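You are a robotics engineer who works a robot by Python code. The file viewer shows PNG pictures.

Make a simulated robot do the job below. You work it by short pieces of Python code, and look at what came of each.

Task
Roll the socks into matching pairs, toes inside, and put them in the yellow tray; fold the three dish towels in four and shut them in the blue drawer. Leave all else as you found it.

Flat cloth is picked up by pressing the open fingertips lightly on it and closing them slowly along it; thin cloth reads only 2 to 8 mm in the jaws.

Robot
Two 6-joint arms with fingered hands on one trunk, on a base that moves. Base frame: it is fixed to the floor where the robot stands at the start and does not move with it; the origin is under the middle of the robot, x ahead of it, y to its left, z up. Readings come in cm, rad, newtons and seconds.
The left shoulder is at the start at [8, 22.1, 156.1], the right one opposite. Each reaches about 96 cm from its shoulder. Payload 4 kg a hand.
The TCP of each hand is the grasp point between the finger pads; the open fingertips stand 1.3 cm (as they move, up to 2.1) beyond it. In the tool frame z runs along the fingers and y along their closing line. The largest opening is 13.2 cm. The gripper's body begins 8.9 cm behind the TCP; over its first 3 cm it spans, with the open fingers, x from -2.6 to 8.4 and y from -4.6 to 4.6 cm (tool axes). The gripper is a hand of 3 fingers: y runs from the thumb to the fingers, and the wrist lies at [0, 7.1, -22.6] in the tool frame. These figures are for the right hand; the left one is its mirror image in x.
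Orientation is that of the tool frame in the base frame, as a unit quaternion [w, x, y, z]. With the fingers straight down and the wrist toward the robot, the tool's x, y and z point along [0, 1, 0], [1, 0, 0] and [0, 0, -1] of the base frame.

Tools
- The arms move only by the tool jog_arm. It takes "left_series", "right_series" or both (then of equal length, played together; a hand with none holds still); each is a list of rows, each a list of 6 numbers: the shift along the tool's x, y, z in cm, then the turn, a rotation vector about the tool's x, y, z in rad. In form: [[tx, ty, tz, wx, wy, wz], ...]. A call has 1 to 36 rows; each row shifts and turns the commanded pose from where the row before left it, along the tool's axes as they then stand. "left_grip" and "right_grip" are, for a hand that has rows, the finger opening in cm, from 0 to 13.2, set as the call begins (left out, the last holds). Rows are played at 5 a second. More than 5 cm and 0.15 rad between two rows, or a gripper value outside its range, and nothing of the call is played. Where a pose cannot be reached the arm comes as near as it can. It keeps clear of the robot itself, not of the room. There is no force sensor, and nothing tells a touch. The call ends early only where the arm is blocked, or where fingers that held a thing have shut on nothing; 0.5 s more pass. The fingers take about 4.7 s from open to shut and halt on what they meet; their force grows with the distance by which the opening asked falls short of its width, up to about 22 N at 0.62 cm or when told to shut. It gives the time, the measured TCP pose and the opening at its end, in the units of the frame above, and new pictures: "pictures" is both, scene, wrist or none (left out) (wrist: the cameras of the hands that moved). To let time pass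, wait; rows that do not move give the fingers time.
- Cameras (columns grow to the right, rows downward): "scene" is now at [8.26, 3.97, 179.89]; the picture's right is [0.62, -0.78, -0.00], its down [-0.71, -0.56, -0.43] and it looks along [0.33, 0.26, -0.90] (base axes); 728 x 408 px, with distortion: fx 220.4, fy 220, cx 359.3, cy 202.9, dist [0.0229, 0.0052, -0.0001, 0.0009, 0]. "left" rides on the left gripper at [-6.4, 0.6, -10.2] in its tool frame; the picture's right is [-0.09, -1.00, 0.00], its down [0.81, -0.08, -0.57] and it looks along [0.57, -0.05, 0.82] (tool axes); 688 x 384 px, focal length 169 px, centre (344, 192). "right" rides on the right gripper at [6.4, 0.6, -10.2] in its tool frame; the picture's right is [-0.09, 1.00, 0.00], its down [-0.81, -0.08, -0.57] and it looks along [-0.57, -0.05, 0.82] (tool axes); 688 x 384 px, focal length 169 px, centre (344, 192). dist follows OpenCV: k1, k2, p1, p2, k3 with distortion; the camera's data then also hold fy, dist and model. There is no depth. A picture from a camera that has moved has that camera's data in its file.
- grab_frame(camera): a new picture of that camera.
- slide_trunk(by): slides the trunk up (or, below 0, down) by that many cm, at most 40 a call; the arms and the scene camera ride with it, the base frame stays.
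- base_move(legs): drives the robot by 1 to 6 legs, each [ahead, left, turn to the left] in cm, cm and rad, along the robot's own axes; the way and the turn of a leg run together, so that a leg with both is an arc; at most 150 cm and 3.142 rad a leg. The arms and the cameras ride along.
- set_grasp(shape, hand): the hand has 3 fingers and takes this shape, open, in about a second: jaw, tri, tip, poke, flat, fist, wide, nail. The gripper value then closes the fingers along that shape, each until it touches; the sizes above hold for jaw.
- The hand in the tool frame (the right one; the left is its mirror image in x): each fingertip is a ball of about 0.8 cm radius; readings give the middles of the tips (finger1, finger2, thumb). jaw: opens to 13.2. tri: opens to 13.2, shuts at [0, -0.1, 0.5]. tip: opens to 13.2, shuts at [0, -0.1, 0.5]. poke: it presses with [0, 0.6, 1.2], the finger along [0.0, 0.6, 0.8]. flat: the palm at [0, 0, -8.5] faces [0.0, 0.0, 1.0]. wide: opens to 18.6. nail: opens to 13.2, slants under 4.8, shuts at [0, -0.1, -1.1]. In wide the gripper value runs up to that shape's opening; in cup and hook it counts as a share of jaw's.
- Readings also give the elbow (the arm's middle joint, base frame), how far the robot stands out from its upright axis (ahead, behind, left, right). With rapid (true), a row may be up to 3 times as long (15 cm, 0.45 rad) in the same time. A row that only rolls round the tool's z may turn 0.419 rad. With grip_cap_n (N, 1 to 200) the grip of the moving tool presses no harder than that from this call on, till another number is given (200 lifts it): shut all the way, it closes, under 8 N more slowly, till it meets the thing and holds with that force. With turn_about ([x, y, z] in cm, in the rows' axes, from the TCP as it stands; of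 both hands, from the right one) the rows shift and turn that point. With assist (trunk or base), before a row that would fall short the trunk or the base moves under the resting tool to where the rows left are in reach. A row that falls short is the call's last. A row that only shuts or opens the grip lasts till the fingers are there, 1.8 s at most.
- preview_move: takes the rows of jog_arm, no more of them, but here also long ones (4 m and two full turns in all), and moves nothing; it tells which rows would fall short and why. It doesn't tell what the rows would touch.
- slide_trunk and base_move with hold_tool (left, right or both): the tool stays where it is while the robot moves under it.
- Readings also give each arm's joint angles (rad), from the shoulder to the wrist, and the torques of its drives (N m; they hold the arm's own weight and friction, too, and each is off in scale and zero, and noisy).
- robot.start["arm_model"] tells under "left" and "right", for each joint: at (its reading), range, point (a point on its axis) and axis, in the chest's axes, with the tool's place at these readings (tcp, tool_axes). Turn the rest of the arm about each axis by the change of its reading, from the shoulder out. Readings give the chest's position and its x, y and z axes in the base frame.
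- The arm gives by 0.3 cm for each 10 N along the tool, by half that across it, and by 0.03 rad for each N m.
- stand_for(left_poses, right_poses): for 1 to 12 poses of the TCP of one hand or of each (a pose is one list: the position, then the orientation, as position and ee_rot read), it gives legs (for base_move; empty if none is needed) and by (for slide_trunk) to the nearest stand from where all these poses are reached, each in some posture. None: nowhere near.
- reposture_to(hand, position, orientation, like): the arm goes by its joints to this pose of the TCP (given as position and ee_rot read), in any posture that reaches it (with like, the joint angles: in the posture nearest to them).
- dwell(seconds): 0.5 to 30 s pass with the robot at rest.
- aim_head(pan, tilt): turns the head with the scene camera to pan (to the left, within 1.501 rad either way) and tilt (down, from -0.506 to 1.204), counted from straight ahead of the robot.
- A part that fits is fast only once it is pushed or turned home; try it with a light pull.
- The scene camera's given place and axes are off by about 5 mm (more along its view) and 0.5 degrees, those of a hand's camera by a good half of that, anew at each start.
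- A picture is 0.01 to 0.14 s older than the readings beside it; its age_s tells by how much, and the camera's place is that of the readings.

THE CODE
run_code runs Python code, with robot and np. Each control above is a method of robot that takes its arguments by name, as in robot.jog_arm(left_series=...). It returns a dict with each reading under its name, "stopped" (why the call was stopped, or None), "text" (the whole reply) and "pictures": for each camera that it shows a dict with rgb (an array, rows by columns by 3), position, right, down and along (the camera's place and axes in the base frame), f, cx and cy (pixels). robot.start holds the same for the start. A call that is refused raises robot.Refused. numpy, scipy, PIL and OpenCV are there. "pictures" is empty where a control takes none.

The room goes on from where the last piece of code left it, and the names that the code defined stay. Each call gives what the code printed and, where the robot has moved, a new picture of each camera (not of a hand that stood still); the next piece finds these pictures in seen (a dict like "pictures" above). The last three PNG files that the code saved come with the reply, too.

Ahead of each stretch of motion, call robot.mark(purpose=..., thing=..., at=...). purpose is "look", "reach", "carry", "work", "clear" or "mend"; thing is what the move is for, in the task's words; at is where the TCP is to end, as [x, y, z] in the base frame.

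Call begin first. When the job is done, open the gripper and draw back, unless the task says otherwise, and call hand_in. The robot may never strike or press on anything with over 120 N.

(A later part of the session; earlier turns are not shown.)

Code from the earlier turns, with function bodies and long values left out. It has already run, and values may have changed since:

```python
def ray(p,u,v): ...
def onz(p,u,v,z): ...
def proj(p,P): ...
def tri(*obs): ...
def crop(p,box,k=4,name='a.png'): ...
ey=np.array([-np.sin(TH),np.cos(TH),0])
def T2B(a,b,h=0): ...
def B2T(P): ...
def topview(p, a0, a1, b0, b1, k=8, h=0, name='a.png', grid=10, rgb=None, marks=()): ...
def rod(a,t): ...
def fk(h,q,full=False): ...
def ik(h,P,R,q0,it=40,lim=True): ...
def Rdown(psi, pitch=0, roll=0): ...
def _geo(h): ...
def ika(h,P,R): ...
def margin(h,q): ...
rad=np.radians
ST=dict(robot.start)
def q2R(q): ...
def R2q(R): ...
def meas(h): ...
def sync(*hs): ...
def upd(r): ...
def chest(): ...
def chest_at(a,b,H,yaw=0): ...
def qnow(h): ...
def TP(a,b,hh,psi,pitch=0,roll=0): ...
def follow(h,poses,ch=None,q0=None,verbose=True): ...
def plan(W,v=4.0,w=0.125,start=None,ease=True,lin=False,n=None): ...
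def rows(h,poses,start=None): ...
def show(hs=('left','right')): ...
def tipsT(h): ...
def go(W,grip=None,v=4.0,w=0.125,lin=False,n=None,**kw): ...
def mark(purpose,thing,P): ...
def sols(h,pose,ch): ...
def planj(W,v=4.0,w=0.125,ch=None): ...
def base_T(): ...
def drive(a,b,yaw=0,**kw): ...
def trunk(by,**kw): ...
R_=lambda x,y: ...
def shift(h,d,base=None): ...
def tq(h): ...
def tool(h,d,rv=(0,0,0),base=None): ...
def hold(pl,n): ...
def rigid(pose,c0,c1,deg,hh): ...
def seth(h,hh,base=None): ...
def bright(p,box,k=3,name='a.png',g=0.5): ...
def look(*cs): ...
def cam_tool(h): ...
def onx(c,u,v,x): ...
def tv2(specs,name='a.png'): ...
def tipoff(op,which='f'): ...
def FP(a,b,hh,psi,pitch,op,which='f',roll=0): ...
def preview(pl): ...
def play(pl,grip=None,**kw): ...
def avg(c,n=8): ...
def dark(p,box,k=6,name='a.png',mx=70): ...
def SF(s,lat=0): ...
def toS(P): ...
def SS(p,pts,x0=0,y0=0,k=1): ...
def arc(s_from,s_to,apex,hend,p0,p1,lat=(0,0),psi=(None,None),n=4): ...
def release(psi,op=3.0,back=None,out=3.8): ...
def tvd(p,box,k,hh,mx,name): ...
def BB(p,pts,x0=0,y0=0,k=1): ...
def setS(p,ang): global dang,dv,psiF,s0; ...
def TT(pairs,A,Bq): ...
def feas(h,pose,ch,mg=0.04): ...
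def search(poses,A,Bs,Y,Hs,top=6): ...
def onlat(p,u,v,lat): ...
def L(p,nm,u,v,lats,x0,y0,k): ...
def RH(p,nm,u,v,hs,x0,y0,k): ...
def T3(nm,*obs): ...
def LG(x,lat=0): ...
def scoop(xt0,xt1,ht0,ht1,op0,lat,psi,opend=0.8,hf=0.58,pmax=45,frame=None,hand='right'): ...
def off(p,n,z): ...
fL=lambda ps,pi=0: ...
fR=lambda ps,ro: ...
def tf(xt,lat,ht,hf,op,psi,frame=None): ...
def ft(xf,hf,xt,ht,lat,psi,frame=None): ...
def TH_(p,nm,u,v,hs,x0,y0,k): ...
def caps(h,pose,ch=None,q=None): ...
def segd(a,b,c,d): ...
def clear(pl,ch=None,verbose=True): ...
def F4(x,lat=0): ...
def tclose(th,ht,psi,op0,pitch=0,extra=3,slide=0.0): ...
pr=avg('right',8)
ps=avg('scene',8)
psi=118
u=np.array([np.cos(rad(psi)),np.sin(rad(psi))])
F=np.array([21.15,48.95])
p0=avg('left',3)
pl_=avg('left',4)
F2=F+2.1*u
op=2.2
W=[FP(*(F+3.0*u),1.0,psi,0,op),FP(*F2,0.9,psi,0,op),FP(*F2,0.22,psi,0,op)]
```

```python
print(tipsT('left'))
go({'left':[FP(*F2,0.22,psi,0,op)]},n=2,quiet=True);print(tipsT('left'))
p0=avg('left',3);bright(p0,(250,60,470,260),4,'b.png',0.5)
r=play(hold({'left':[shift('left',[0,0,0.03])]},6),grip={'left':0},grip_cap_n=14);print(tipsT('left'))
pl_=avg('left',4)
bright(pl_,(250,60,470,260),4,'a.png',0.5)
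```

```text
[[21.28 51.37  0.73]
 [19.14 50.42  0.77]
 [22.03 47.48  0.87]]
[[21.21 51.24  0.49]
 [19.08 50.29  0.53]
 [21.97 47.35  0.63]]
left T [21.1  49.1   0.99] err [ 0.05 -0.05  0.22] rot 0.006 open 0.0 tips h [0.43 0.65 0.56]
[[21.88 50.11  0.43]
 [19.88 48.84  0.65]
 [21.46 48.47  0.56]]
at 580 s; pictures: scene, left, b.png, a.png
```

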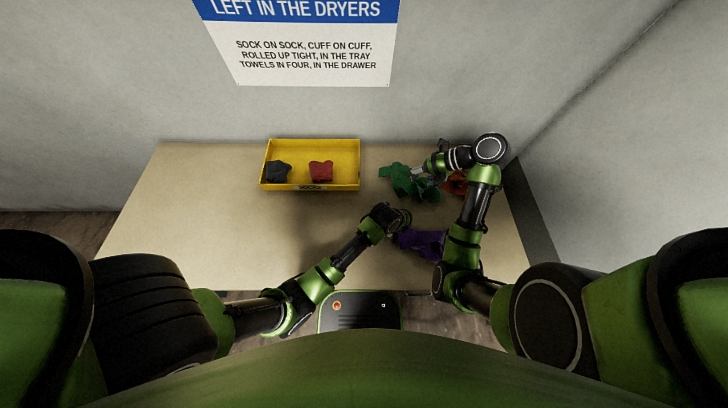

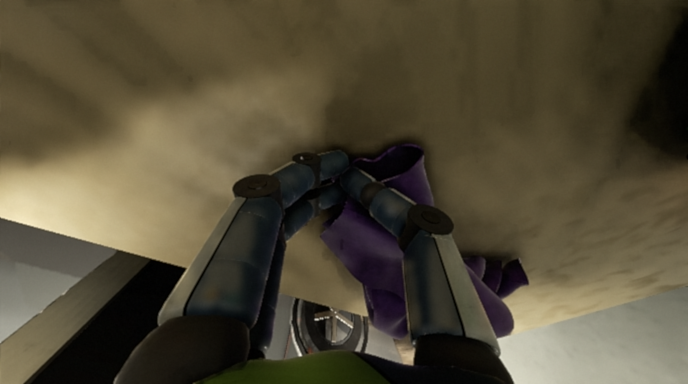

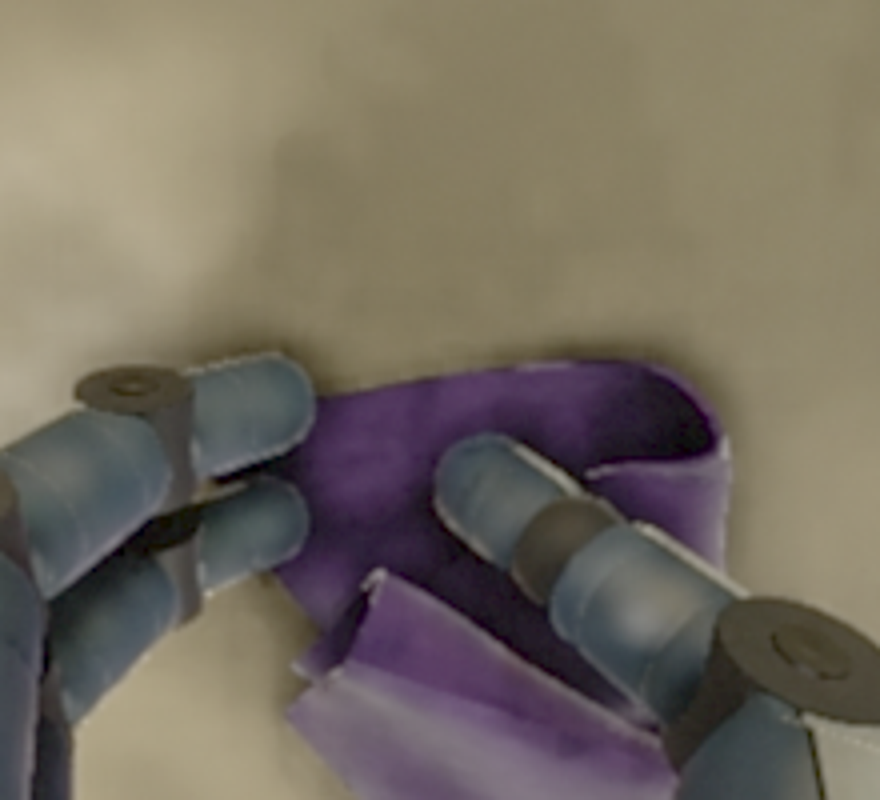

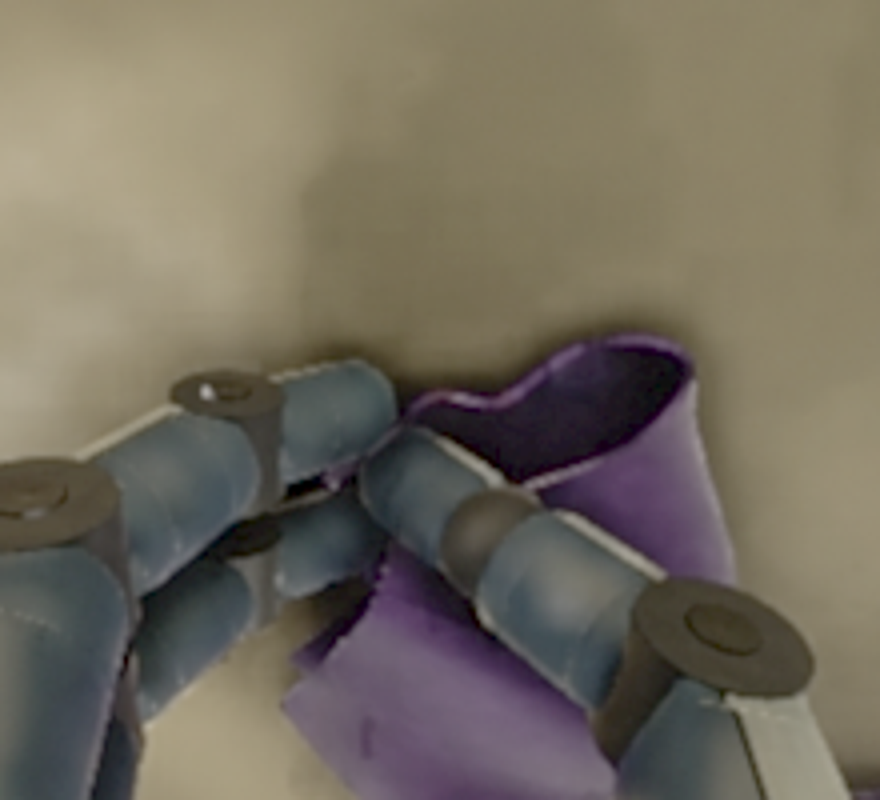

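```python
W=[shift('left',[-0.3,1.2,1.5]),TP(20,56,8,110,0)]
mark('work','purple dish towel',W[-1])
r=go({'left':W},v=[1,2])
pl_=avg('left',4);pr=avg('right',4)
bright(pl_,(250,60,520,300),4,'a.png',0.5);bright(pr,(260,160,440,290),6,'b.png',0.45)
```

```text
left T [20.   56.    8.01] err [-0.    0.    0.01] rot 0.005 open 0.0 tips h [7.54 7.68 7.63]
at 582 s; pictures: scene, left, a.png, b.png
```

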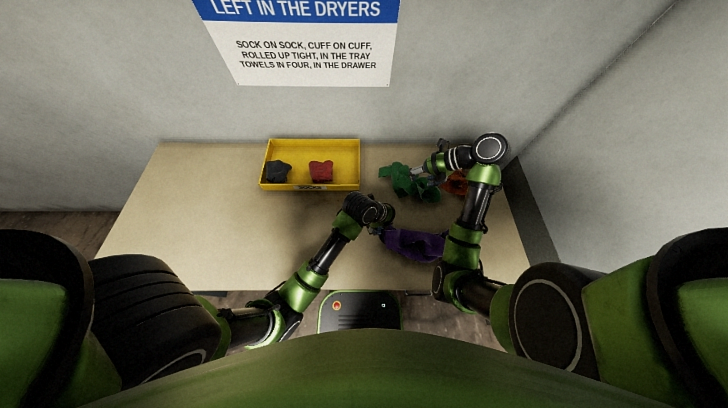

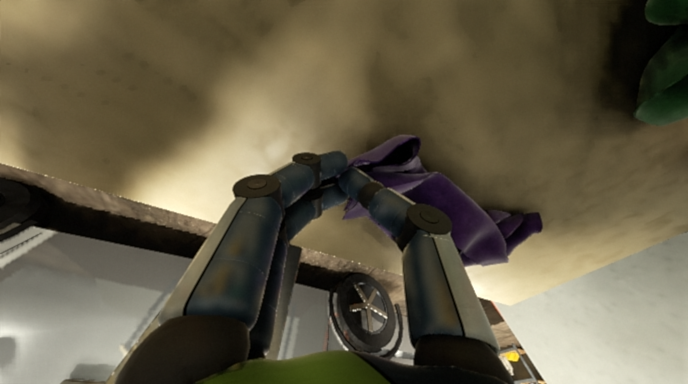

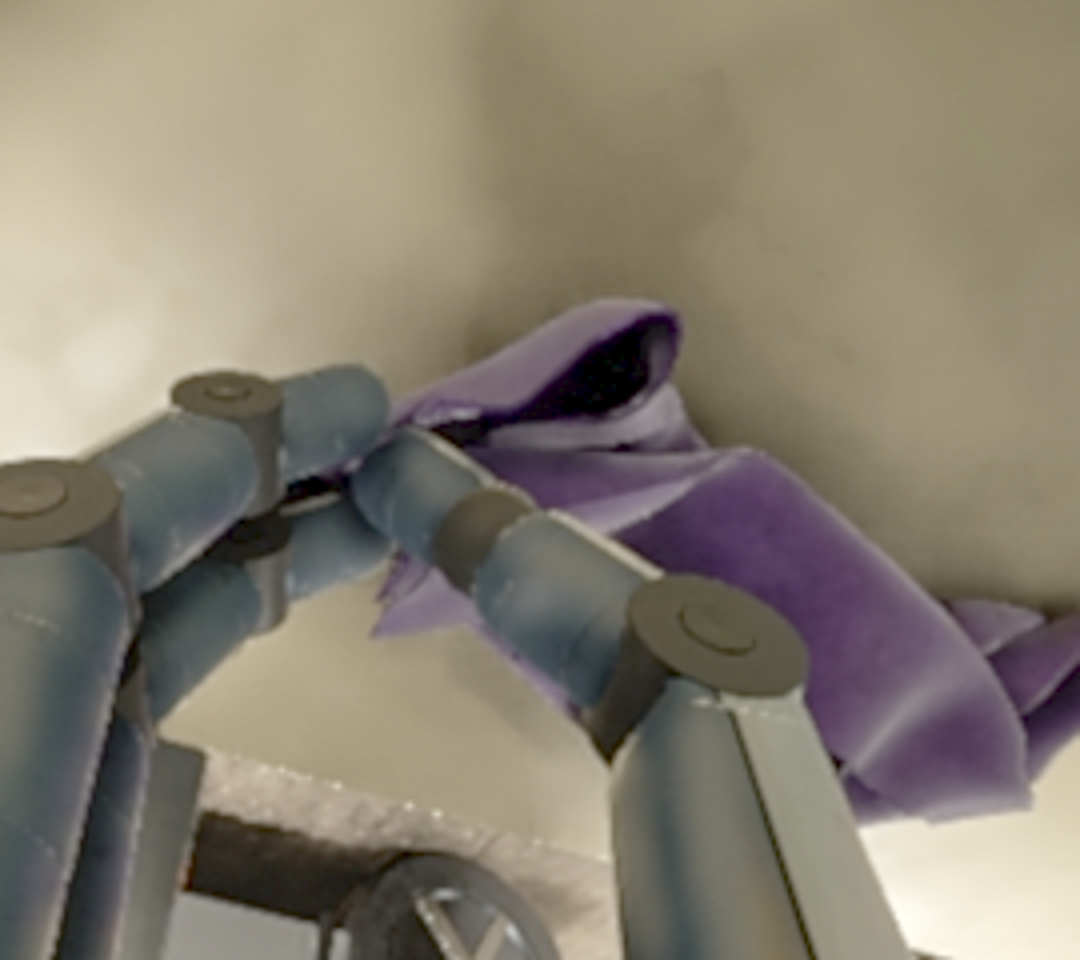

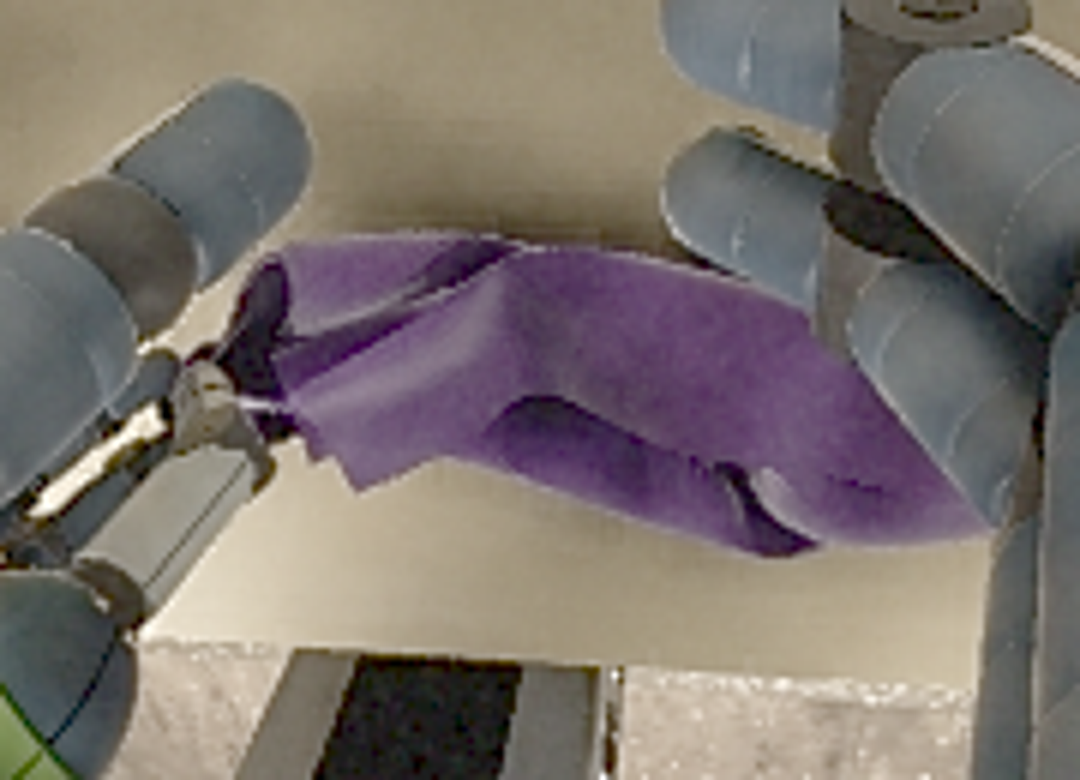

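```python
for H in (142.1,150,156):
    ch=chest_at(-18,62.7,H,0.01)
    for hh in (30,45,60):
        best=[]
        for psi in (70,90,110):
            for pit in (0,20,40,60,80):
                for ro in (0,-20,-40,-60,-80):
                    m=feas('left',TP(26,68,hh,psi,pit,ro),ch)
                    if m>0.2: best.append((round(float(m),2),psi,pit,ro))
        print(H,hh,len(best),[b for b in best if b[1]==90])
```

```text
142.1 30 25 [(0.26, 90, 40, 0), (0.37, 90, 60, 0), (0.26, 90, 60, -20), (0.22, 90, 60, -40), (0.21, 90, 60, -60), (0.41, 90, 80, 0), (0.23, 90, 80, -20), (0.24, 90, 80, -40), (0.26, 90, 80, -60)]
142.1 45 10 [(0.24, 90, 40, 0), (0.33, 90, 60, 0), (0.42, 90, 80, 0), (0.2, 90, 80, -20)]
142.1 60 5 [(0.29, 90, 80, 0)]
150 30 42 [(0.21, 90, 0, -20), (0.23, 90, 20, -20), (0.21, 90, 20, -60), (0.28, 90, 40, 0), (0.29, 90, 40, -20), (0.26, 90, 40, -40), (0.31, 90, 40, -60), (0.32, 90, 60, 0), (0.23, 90, 60, -20), (0.23, 90, 60, -40), (0.44, 90, 60, -60), (0.29, 90, 80, 0), (0.23, 90, 80, -20), (0.24, 90, 80, -40)]
150 45 14 [(0.25, 90, 40, 0), (0.42, 90, 60, 0), (0.2, 90, 60, -20), (0.52, 90, 80, 0), (0.26, 90, 80, -20), (0.21, 90, 80, -40)]
150 60 7 [(0.27, 90, 60, 0), (0.34, 90, 80, 0)]
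156 30 52 [(0.31, 90, 0, -20), (0.24, 90, 0, -40), (0.31, 90, 0, -60), (0.25, 90, 20, 0), (0.35, 90, 20, -20), (0.29, 90, 20, -40), (0.28, 90, 20, -60), (0.3, 90, 40, 0), (0.28, 90, 40, -20), (0.34, 90, 40, -40), (0.38, 90, 40, -60), (0.28, 90, 60, 0), (0.23, 90, 60, -20), (0.23, 90, 60, -40), (0.51, 90, 60, -60), (0.2, 90, 80, 0), (0.24, 90, 80, -20), (0.25, 90, 80, -40)]
156 45 24 [(0.26, 90, 40, 0), (0.38, 90, 60, 0), (0.27, 90, 60, -20), (0.43, 90, 80, 0), (0.23, 90, 80, -20), (0.24, 90, 80, -40), (0.29, 90, 80, -60), (0.21, 90, 80, -80)]
156 60 9 [(0.23, 90, 40, 0), (0.32, 90, 60, 0), (0.41, 90, 80, 0)]
at 582 s; pictures: none, as the robot has not moved
```

```python
mark('work','purple dish towel',TP(24,64,50,90,70))
trunk(14)
Wl=[TP(22,61,34,98,35),TP(24,65,50,90,68)]
Wr=[TP(30,40,31,-93,35,8),TP(25,38,26,-90,68,0)]
pl=plan({'left':Wl,'right':Wr},v=3.2);follow('left',pl['left']);follow('right',pl['right']);clear(pl)
r=play(pl)
pl_=avg('left',3);pr=avg('right',4);ps=avg('scene',4)
bright(pr,(0,0,688,384),2,'a.png',0.55);bright(ps,(280,130,460,300),5,'b.png',0.55)
```

```text
chest [41.35, 52.46, 156.09]
left n 12 margins [1.24 0.98 0.35 0.96 0.49 0.45] maxstep 0.16 end [ 0.12 -0.    2.16  1.9  -1.49  2.16] min|q6| 1.31
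right n 12 margins [ 1.23  1.24  0.49  1.02 -0.22  1.14] maxstep 0.13 end [ 0.64  0.18  1.23  1.84 -2.23  1.6 ] min|q6| 1.94
clearance (np.float64(12.3), 0, 'wrist', 'body')
right hand would fall short: row 8, 9, 10, 11, 12 (row 8: joint 5 at its end (1 is at the shoulder); short by 0.6 cm and 0.052 rad; the last pose is in reach with the trunk moved by -20.0 cm; with assist the robot looks for a place from which the rows are in reach)
left n 12 margins [1.24 0.98 0.35 0.96 0.49 0.45] maxstep 0.16 end [ 0.12 -0.    2.16  1.9  -1.49  2.16] min|q6| 1.31
right n 12 margins [ 1.23  1.24  0.49  1.02 -0.22  1.14] maxstep 0.13 end [ 0.64  0.18  1.23  1.84 -2.23  1.6 ] min|q6| 1.94
Traceback (most recent call last):
  File "code219", line 6, in <module>
    r=play(pl)
  File "code31", line 12, in play
    raise RuntimeError('preview says short')
RuntimeError: preview says short
at 585 s; pictures: scene, right, left
```

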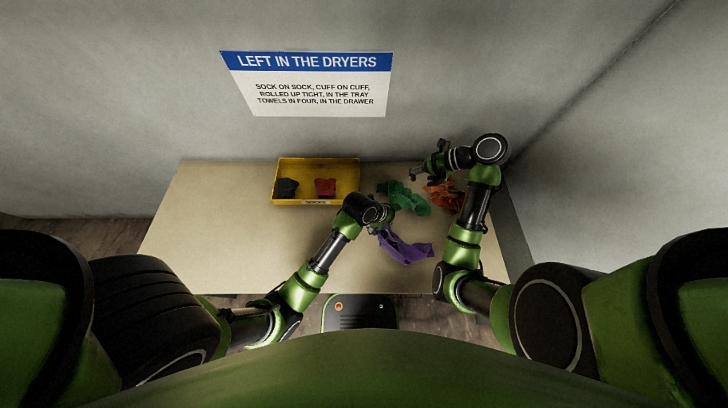

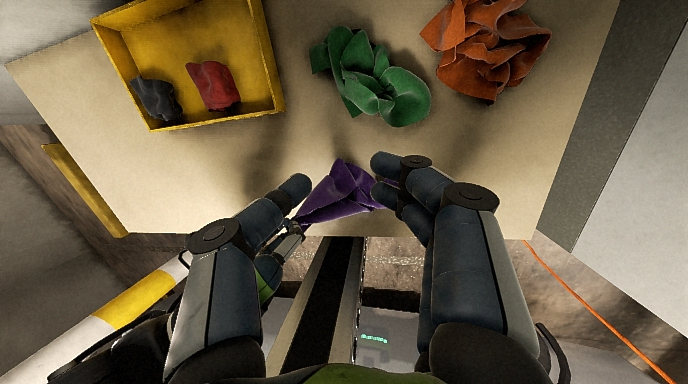

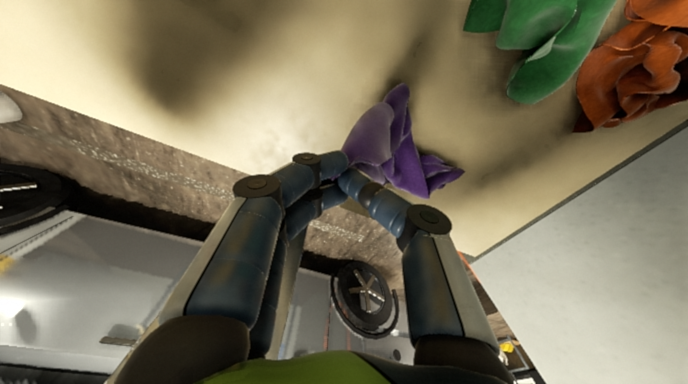

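```python
Wl=[TP(22,63,34,98,35),TP(24,70,50,90,68)]
Wr=[TP(28,44,31,-100,33,8),TP(21,48,26,-108,60,0)]
pl=plan({'left':Wl,'right':Wr},v=3.2);follow('left',pl['left']);follow('right',pl['right']);clear(pl)
r=play(pl)
pl_=avg('left',3);pr=avg('right',4);ps=avg('scene',4)
bright(pr,(0,0,688,384),2,'a.png',0.55);bright(ps,(270,130,450,300),5,'b.png',0.55)
```

```text
left n 12 margins [1.24 0.98 0.35 0.88 0.39 0.45] maxstep 0.17 end [ 0.26  0.02  2.13  1.98 -1.6   2.2 ] min|q6| 1.32
right n 12 margins [1.32 0.88 0.47 1.12 0.06 1.13] maxstep 0.07 end [ 0.54 -0.27  1.8   1.74 -1.8   1.57] min|q6| 1.77
clearance (np.float64(12.1), 0, 'wrist', 'body')
left T [23.92 69.97 50.11] err [-0.08 -0.02  0.11] rot 0.004 open 0.0 tips h [49.33 49.79 50.47]
right T [21.05 48.1  26.08] err [0.06 0.1  0.08] rot 0.006 open 4.13 tips h [23.51 23.39 28.48]
at 592 s; pictures: scene, right, left, a.png, b.png
```

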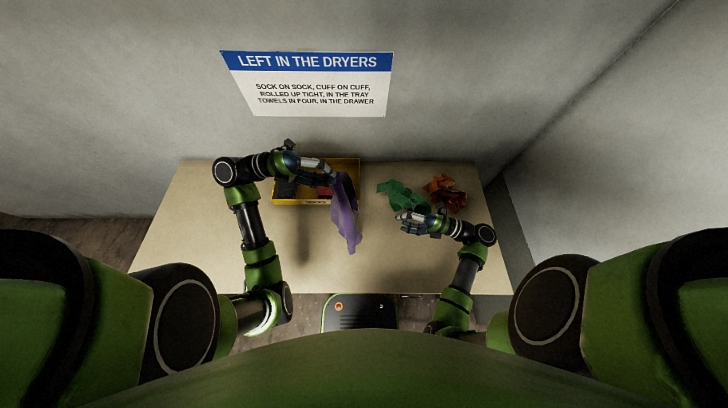

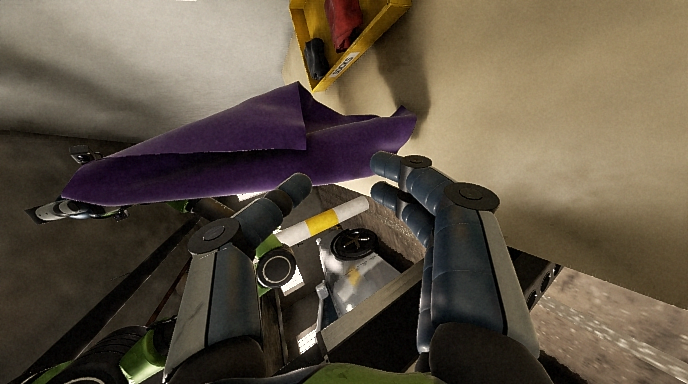

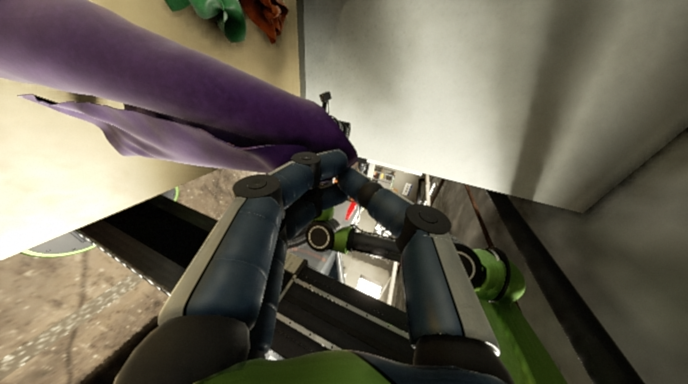

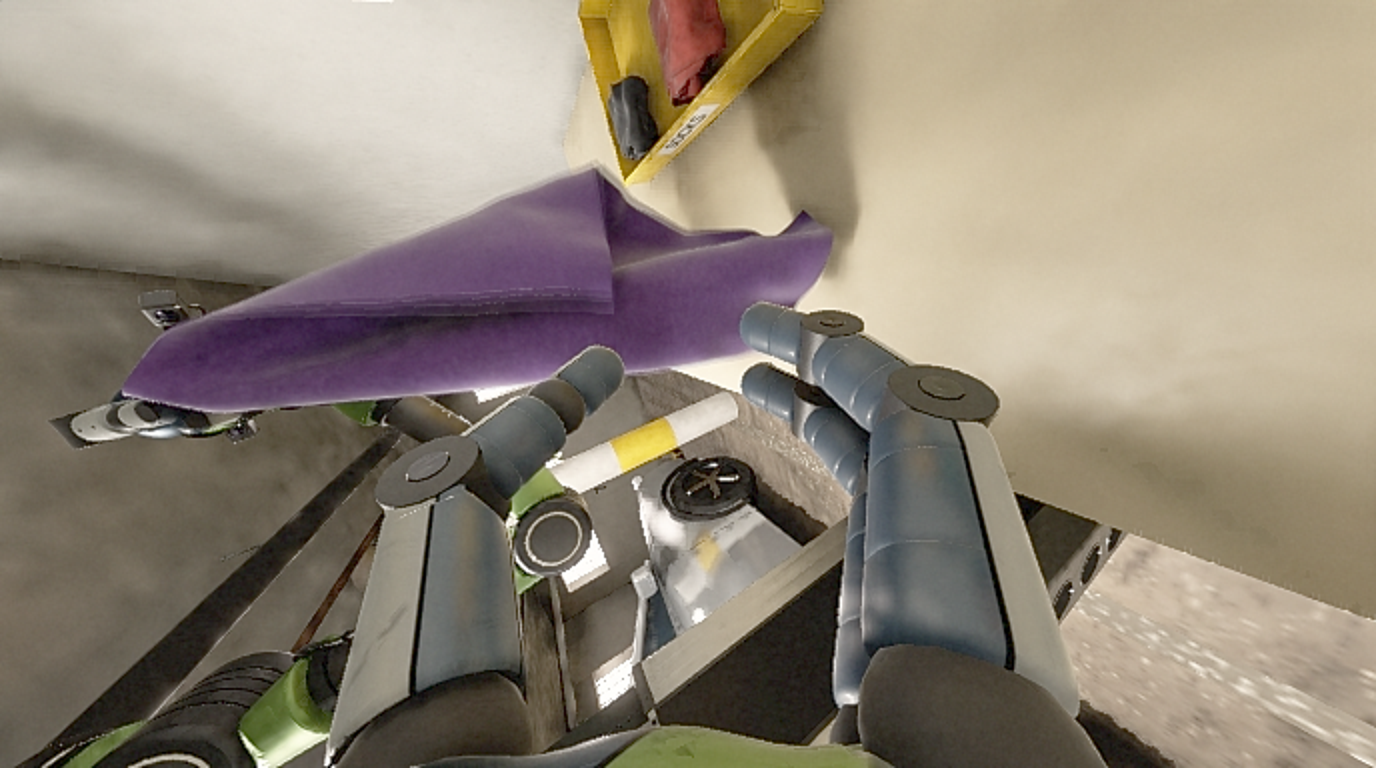

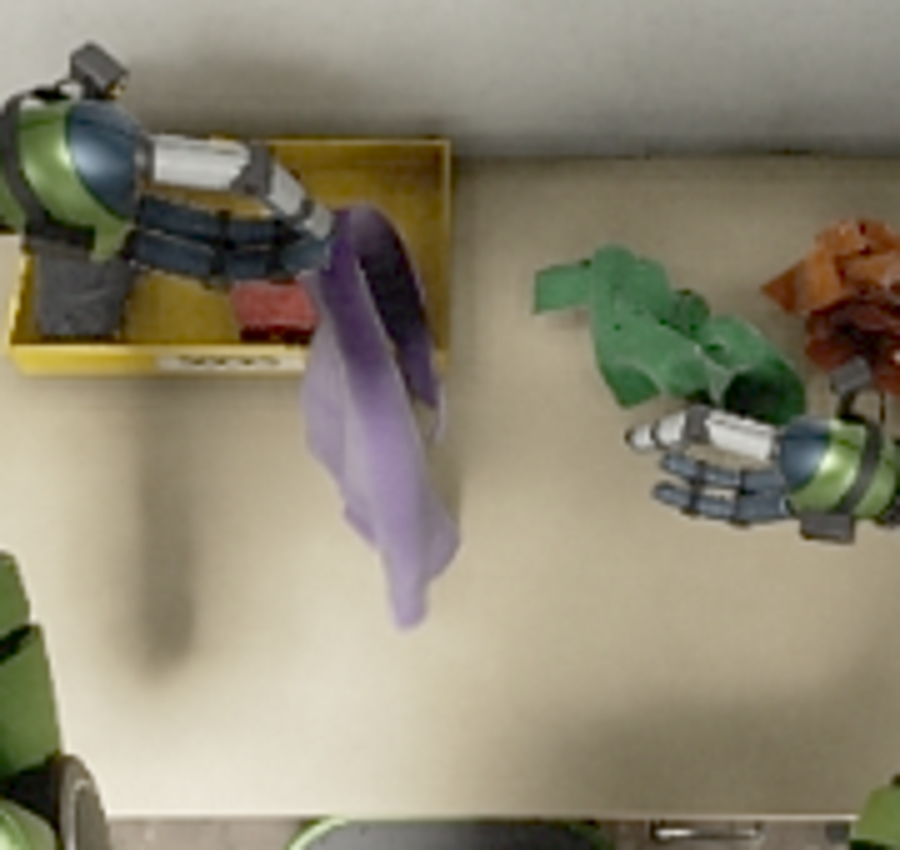

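```python
pl_=avg('left',4);pr=avg('right',6);ps=avg('scene',8)
bright(pr,(160,60,440,220),5,'a.png',0.45);bright(ps,(320,160,380,265),10,'b.png',0.55);bright(pl_,(0,0,400,200),3,'c.png',0.5)
```

```text
at 593 s; pictures: a.png, b.png, c.png
```

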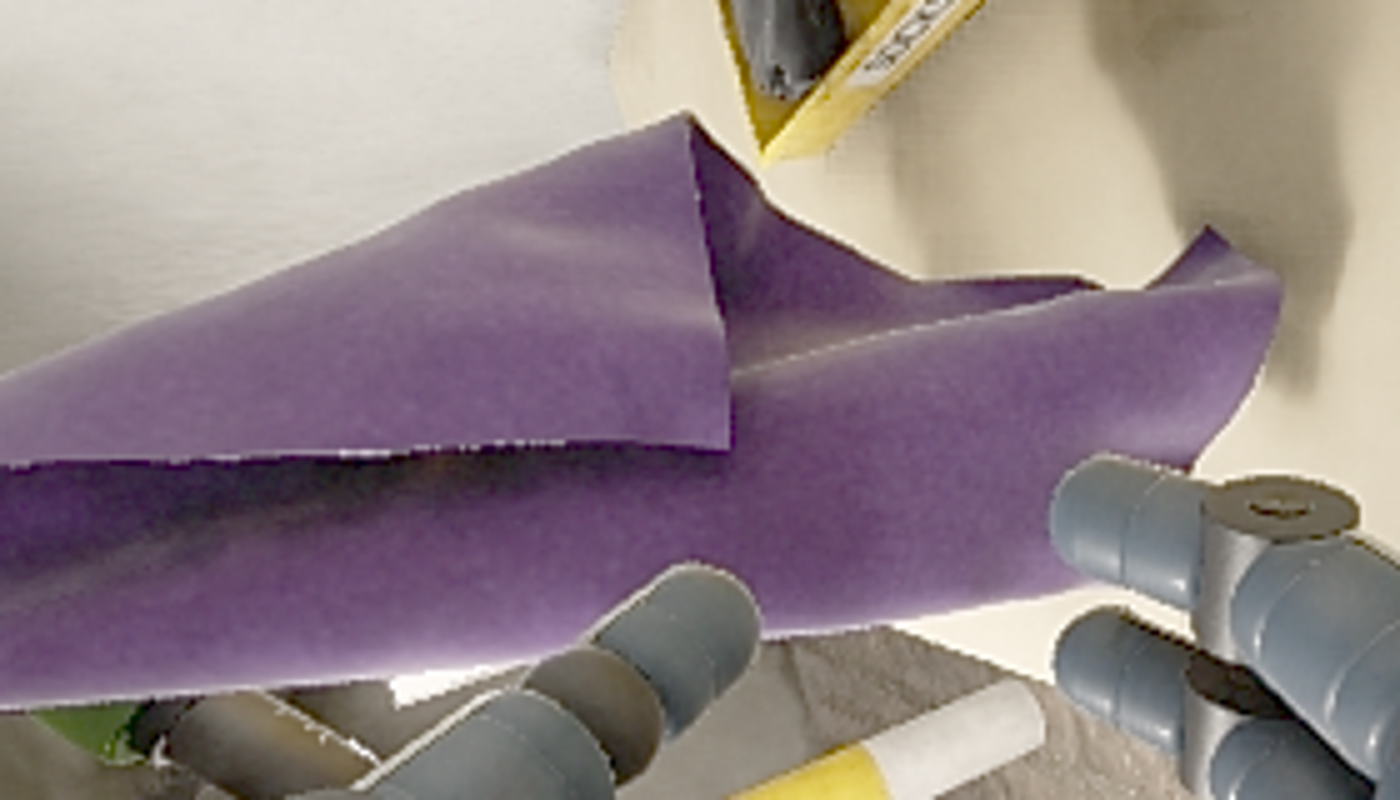

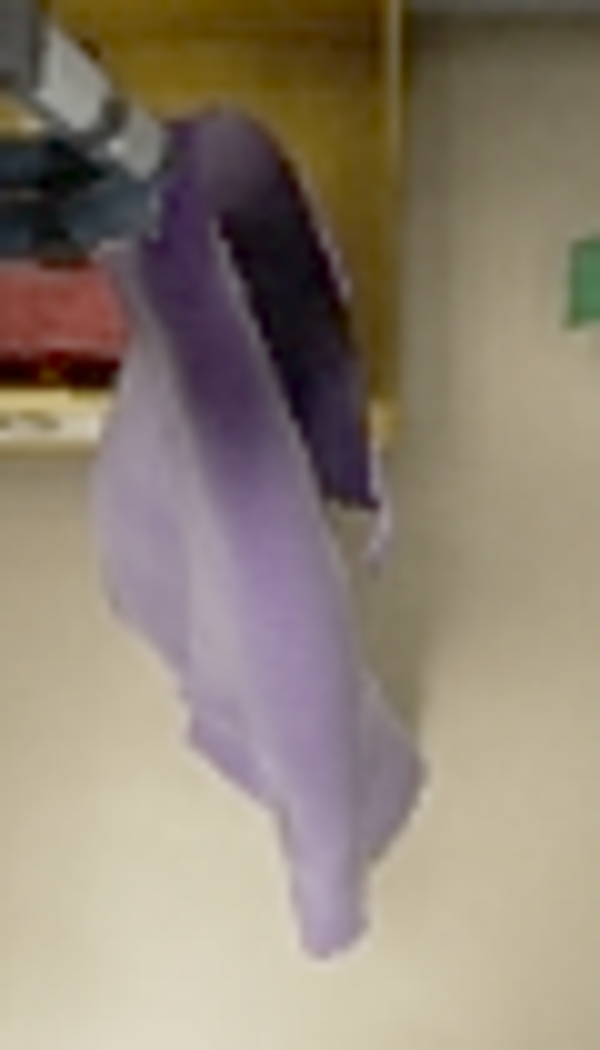

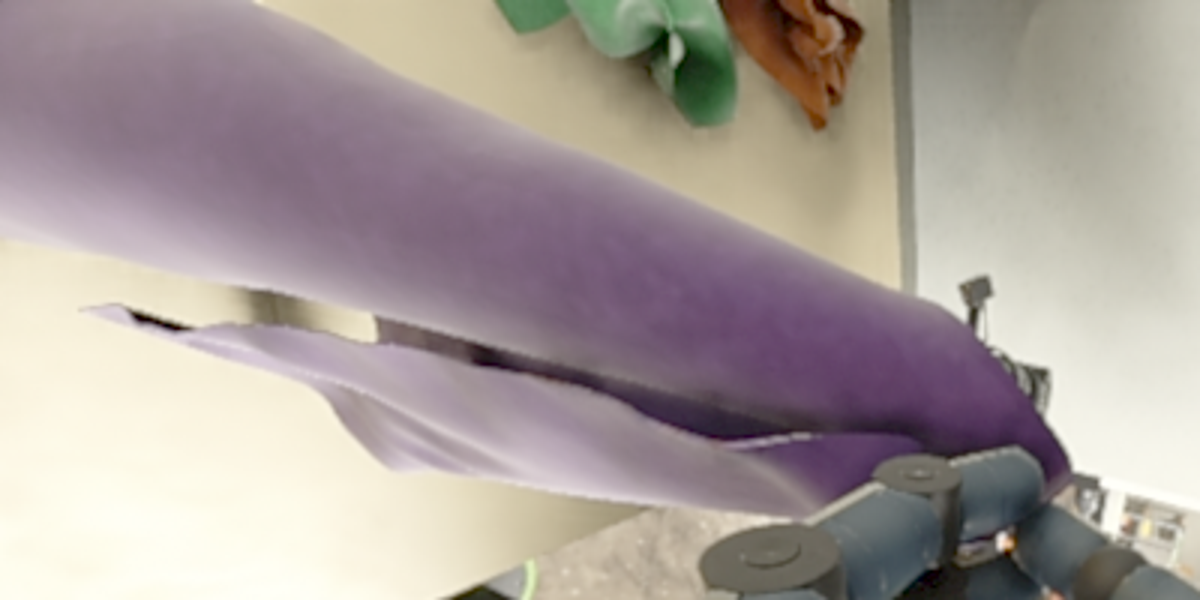

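```python
def T3(nm,*obs):
    X,e=tri(*obs);print(nm,B2T(X).round(1),np.round(e,2));return B2T(X)
cA=T3('corner',(pr,160+728/5,60+450/5),(ps,320+372/10,160+568/10))
T3('fold',(pr,160+688/5,60+115/5),(ps,320+372/10,160+505/10))
T3('bottom',(pr,160+1210/5,60+228/5),(ps,320+424/10,160+770/10))
T3('bottom2',(pr,160+1283/5,60+290/5),(ps,320+424/10,160+770/10))
print(B2T(pr['position']),B2T(ps['position']))
# rays through the corner and along its hem, cut with planes b=const
def onb(p,u,v,b):
    o,d=ray(p,u,v);t=(b-B2T(o)[1])/(d@ey);return B2T(o+t*d).round(1)
for nm,u,v in [('corner',728,450),('hem1',400,452),('hem2',100,462),('low hem',712,270),('bundle edge',730,375),('bundle front',760,635)]:
    print(nm,[onb(pr,160+u/5,60+v/5,b) for b in (62,64,66,68)])
```

```text
corner [23.5 63.4 24.2] [0.03 0.03]
fold [29.9 63.1 21.7] [2.47 2.47]
bottom [24.5 61.7  4.6] [2.17 2.17]
bottom2 [23.4 61.4  2.6] [0.48 0.48]
[24.33 37.45 30.7 ] [-8.19 62.52 97.6 ]
corner [array([23.6, 62. , 24.6]), array([23.5, 64. , 24.1]), array([23.5, 66. , 23.6]), array([23.4, 68. , 23.1])]
hem1 [array([25.6, 62. , 32.3]), array([25.7, 64. , 32.5]), array([25.8, 66. , 32.6]), array([25.9, 68. , 32.7])]
hem2 [array([26.8, 62. , 37.8]), array([27. , 64. , 38.3]), array([27.2, 66. , 38.9]), array([27.4, 68. , 39.5])]
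low hem [array([28.2, 62. , 23.5]), array([28.5, 64. , 22.9]), array([28.8, 66. , 22.3]), array([29.2, 68. , 21.7])]
bundle edge [array([25.5, 62. , 23.9]), array([25.6, 64. , 23.3]), array([25.7, 66. , 22.8]), array([25.8, 68. , 22.2])]
bundle front [array([18.2, 62. , 25.3]), array([17.7, 64. , 24.9]), array([17.2, 66. , 24.4]), array([16.7, 68. , 24. ])]
at 593 s; pictures: none, as the robot has not moved
```

```python
ch=chest()
def FPr(a,b,hh,psi,pitch,roll,op,which='t'): return FP(a,b,hh,psi,pitch,op,which,roll)
for psi in (-45,-55,-65,-75):
    print(psi,[(ro,round(float(feas('right',FPr(25.8,64.6,25.8,psi,0,ro,4),ch)),2)) for ro in (30,45,60,75,90)])
print(sols('right',FPr(25.8,64.6,25.8,-55,0,70,4),ch),ST['right_joint angles'])
```

```text
-45 [(30, 0.18), (45, 0.36), (60, 0.38), (75, 0.36), (90, 0.35)]
-55 [(30, 0.31), (45, 0.44), (60, 0.48), (75, 0.47), (90, 0.45)]
-65 [(30, 0.38), (45, 0.43), (60, 0.49), (75, 0.62), (90, 0.63)]
-75 [(30, 0.41), (45, 0.39), (60, 0.46), (75, 0.25), (90, 0.28)]
[array([-0.15, -0.38,  1.95,  1.28, -1.2 ,  0.34]), array([-0.15, -0.38,  1.95, -1.86,  1.2 , -2.8 ])] [0.548, -0.276, 0.0, 1.805, 1.742, -1.803, 1.564]
at 593 s; pictures: none, as the robot has not moved
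```

```python
W=[FPr(19.5,56.5,27,-80,28,35,4),FPr(20.3,62.0,26.2,-48,0,65,4)]
pl=plan({'right':W},v=2.5,w=0.14);follow('right',pl['right']);clear(pl)
mark('reach','purple dish towel',FPr(25.8,64.6,25.8,-48,0,65,4))
r=play(pl,grip={'right':4})
pr=avg('right',4);ps=avg('scene',6)
bright(pr,(160,40,520,300),4,'a.png',0.45);bright(ps,(320,160,400,265),10,'b.png',0.55)
```

```text
right n 12 margins [1.34 0.64 0.39 1.16 0.22 1.48] maxstep 0.14 end [-0.01 -0.45  2.07  1.24 -1.49  0.37] min|q6| 1.48
clearance (np.float64(18.5), 11, 'fing', 'cam')
right T [21.93 59.72 26.47] err [0.01 0.12 0.09] rot 0.003 open 4.13 tips h [27.34 25.16 26.28]
at 596 s; pictures: scene, right, a.png, b.png
```

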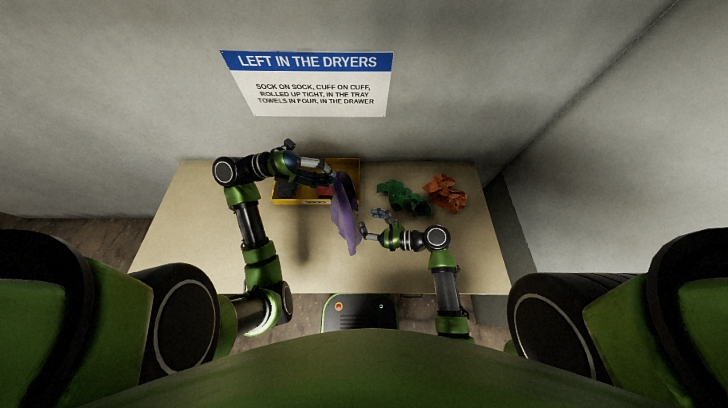

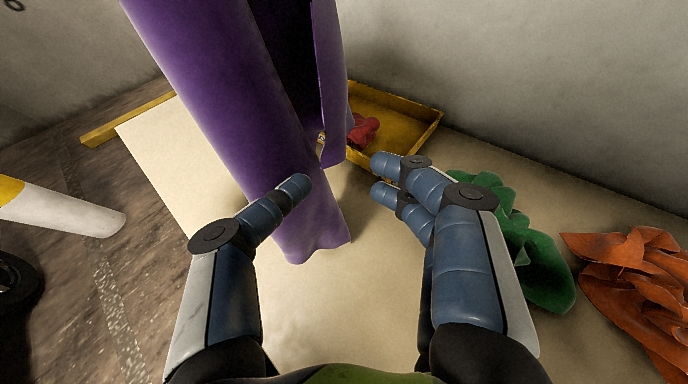

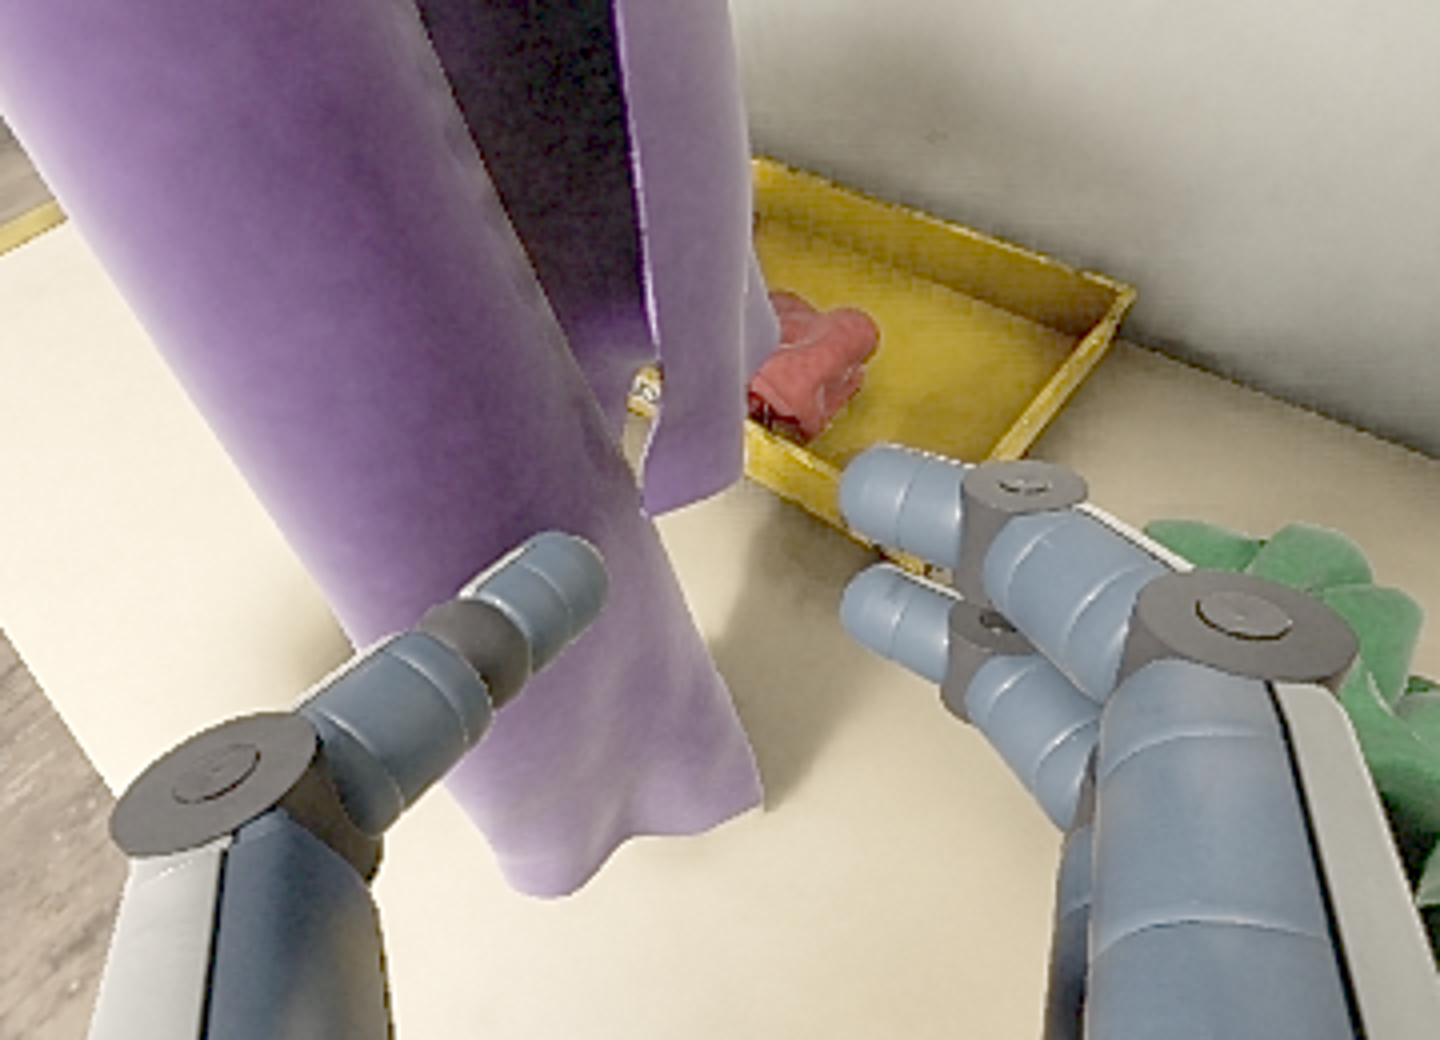

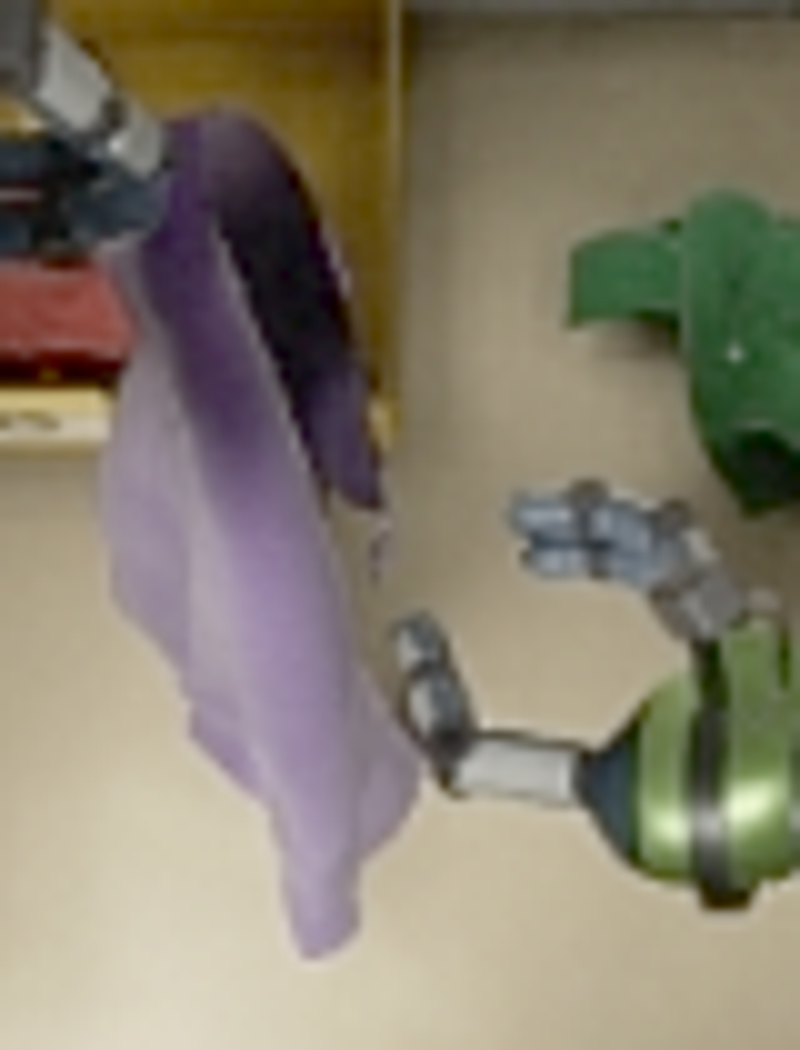

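```python
cA=T3('corner',(pr,322.5,169.3),(ps,357.8,217.5))
W=[FPr(21.2,64.3,26.2,-48,0,65,4),FPr(23.3,64.8,26.1,-48,0,65,4),FPr(25.9,64.6,25.9,-48,0,65,4)]
r=go({'right':W},v=1.3);print(tipsT('right'))
pr=avg('right',4);ps=avg('scene',6)
bright(pr,(200,60,480,280),4,'a.png',0.45);bright(ps,(320,160,400,265),8,'b.png',0.55)
```

```text
corner [22.9 63.1 24.7] [0.08 0.08]
right T [27.51 62.33 26.1 ] err [-0.01  0.13  0.02] rot 0.005 open 4.13 tips h [26.96 24.78 25.92]
[[29.99 60.91 26.96]
 [29.36 60.25 24.78]
 [25.76 64.81 25.92]]
at 602 s; pictures: scene, right, a.png, b.png
```

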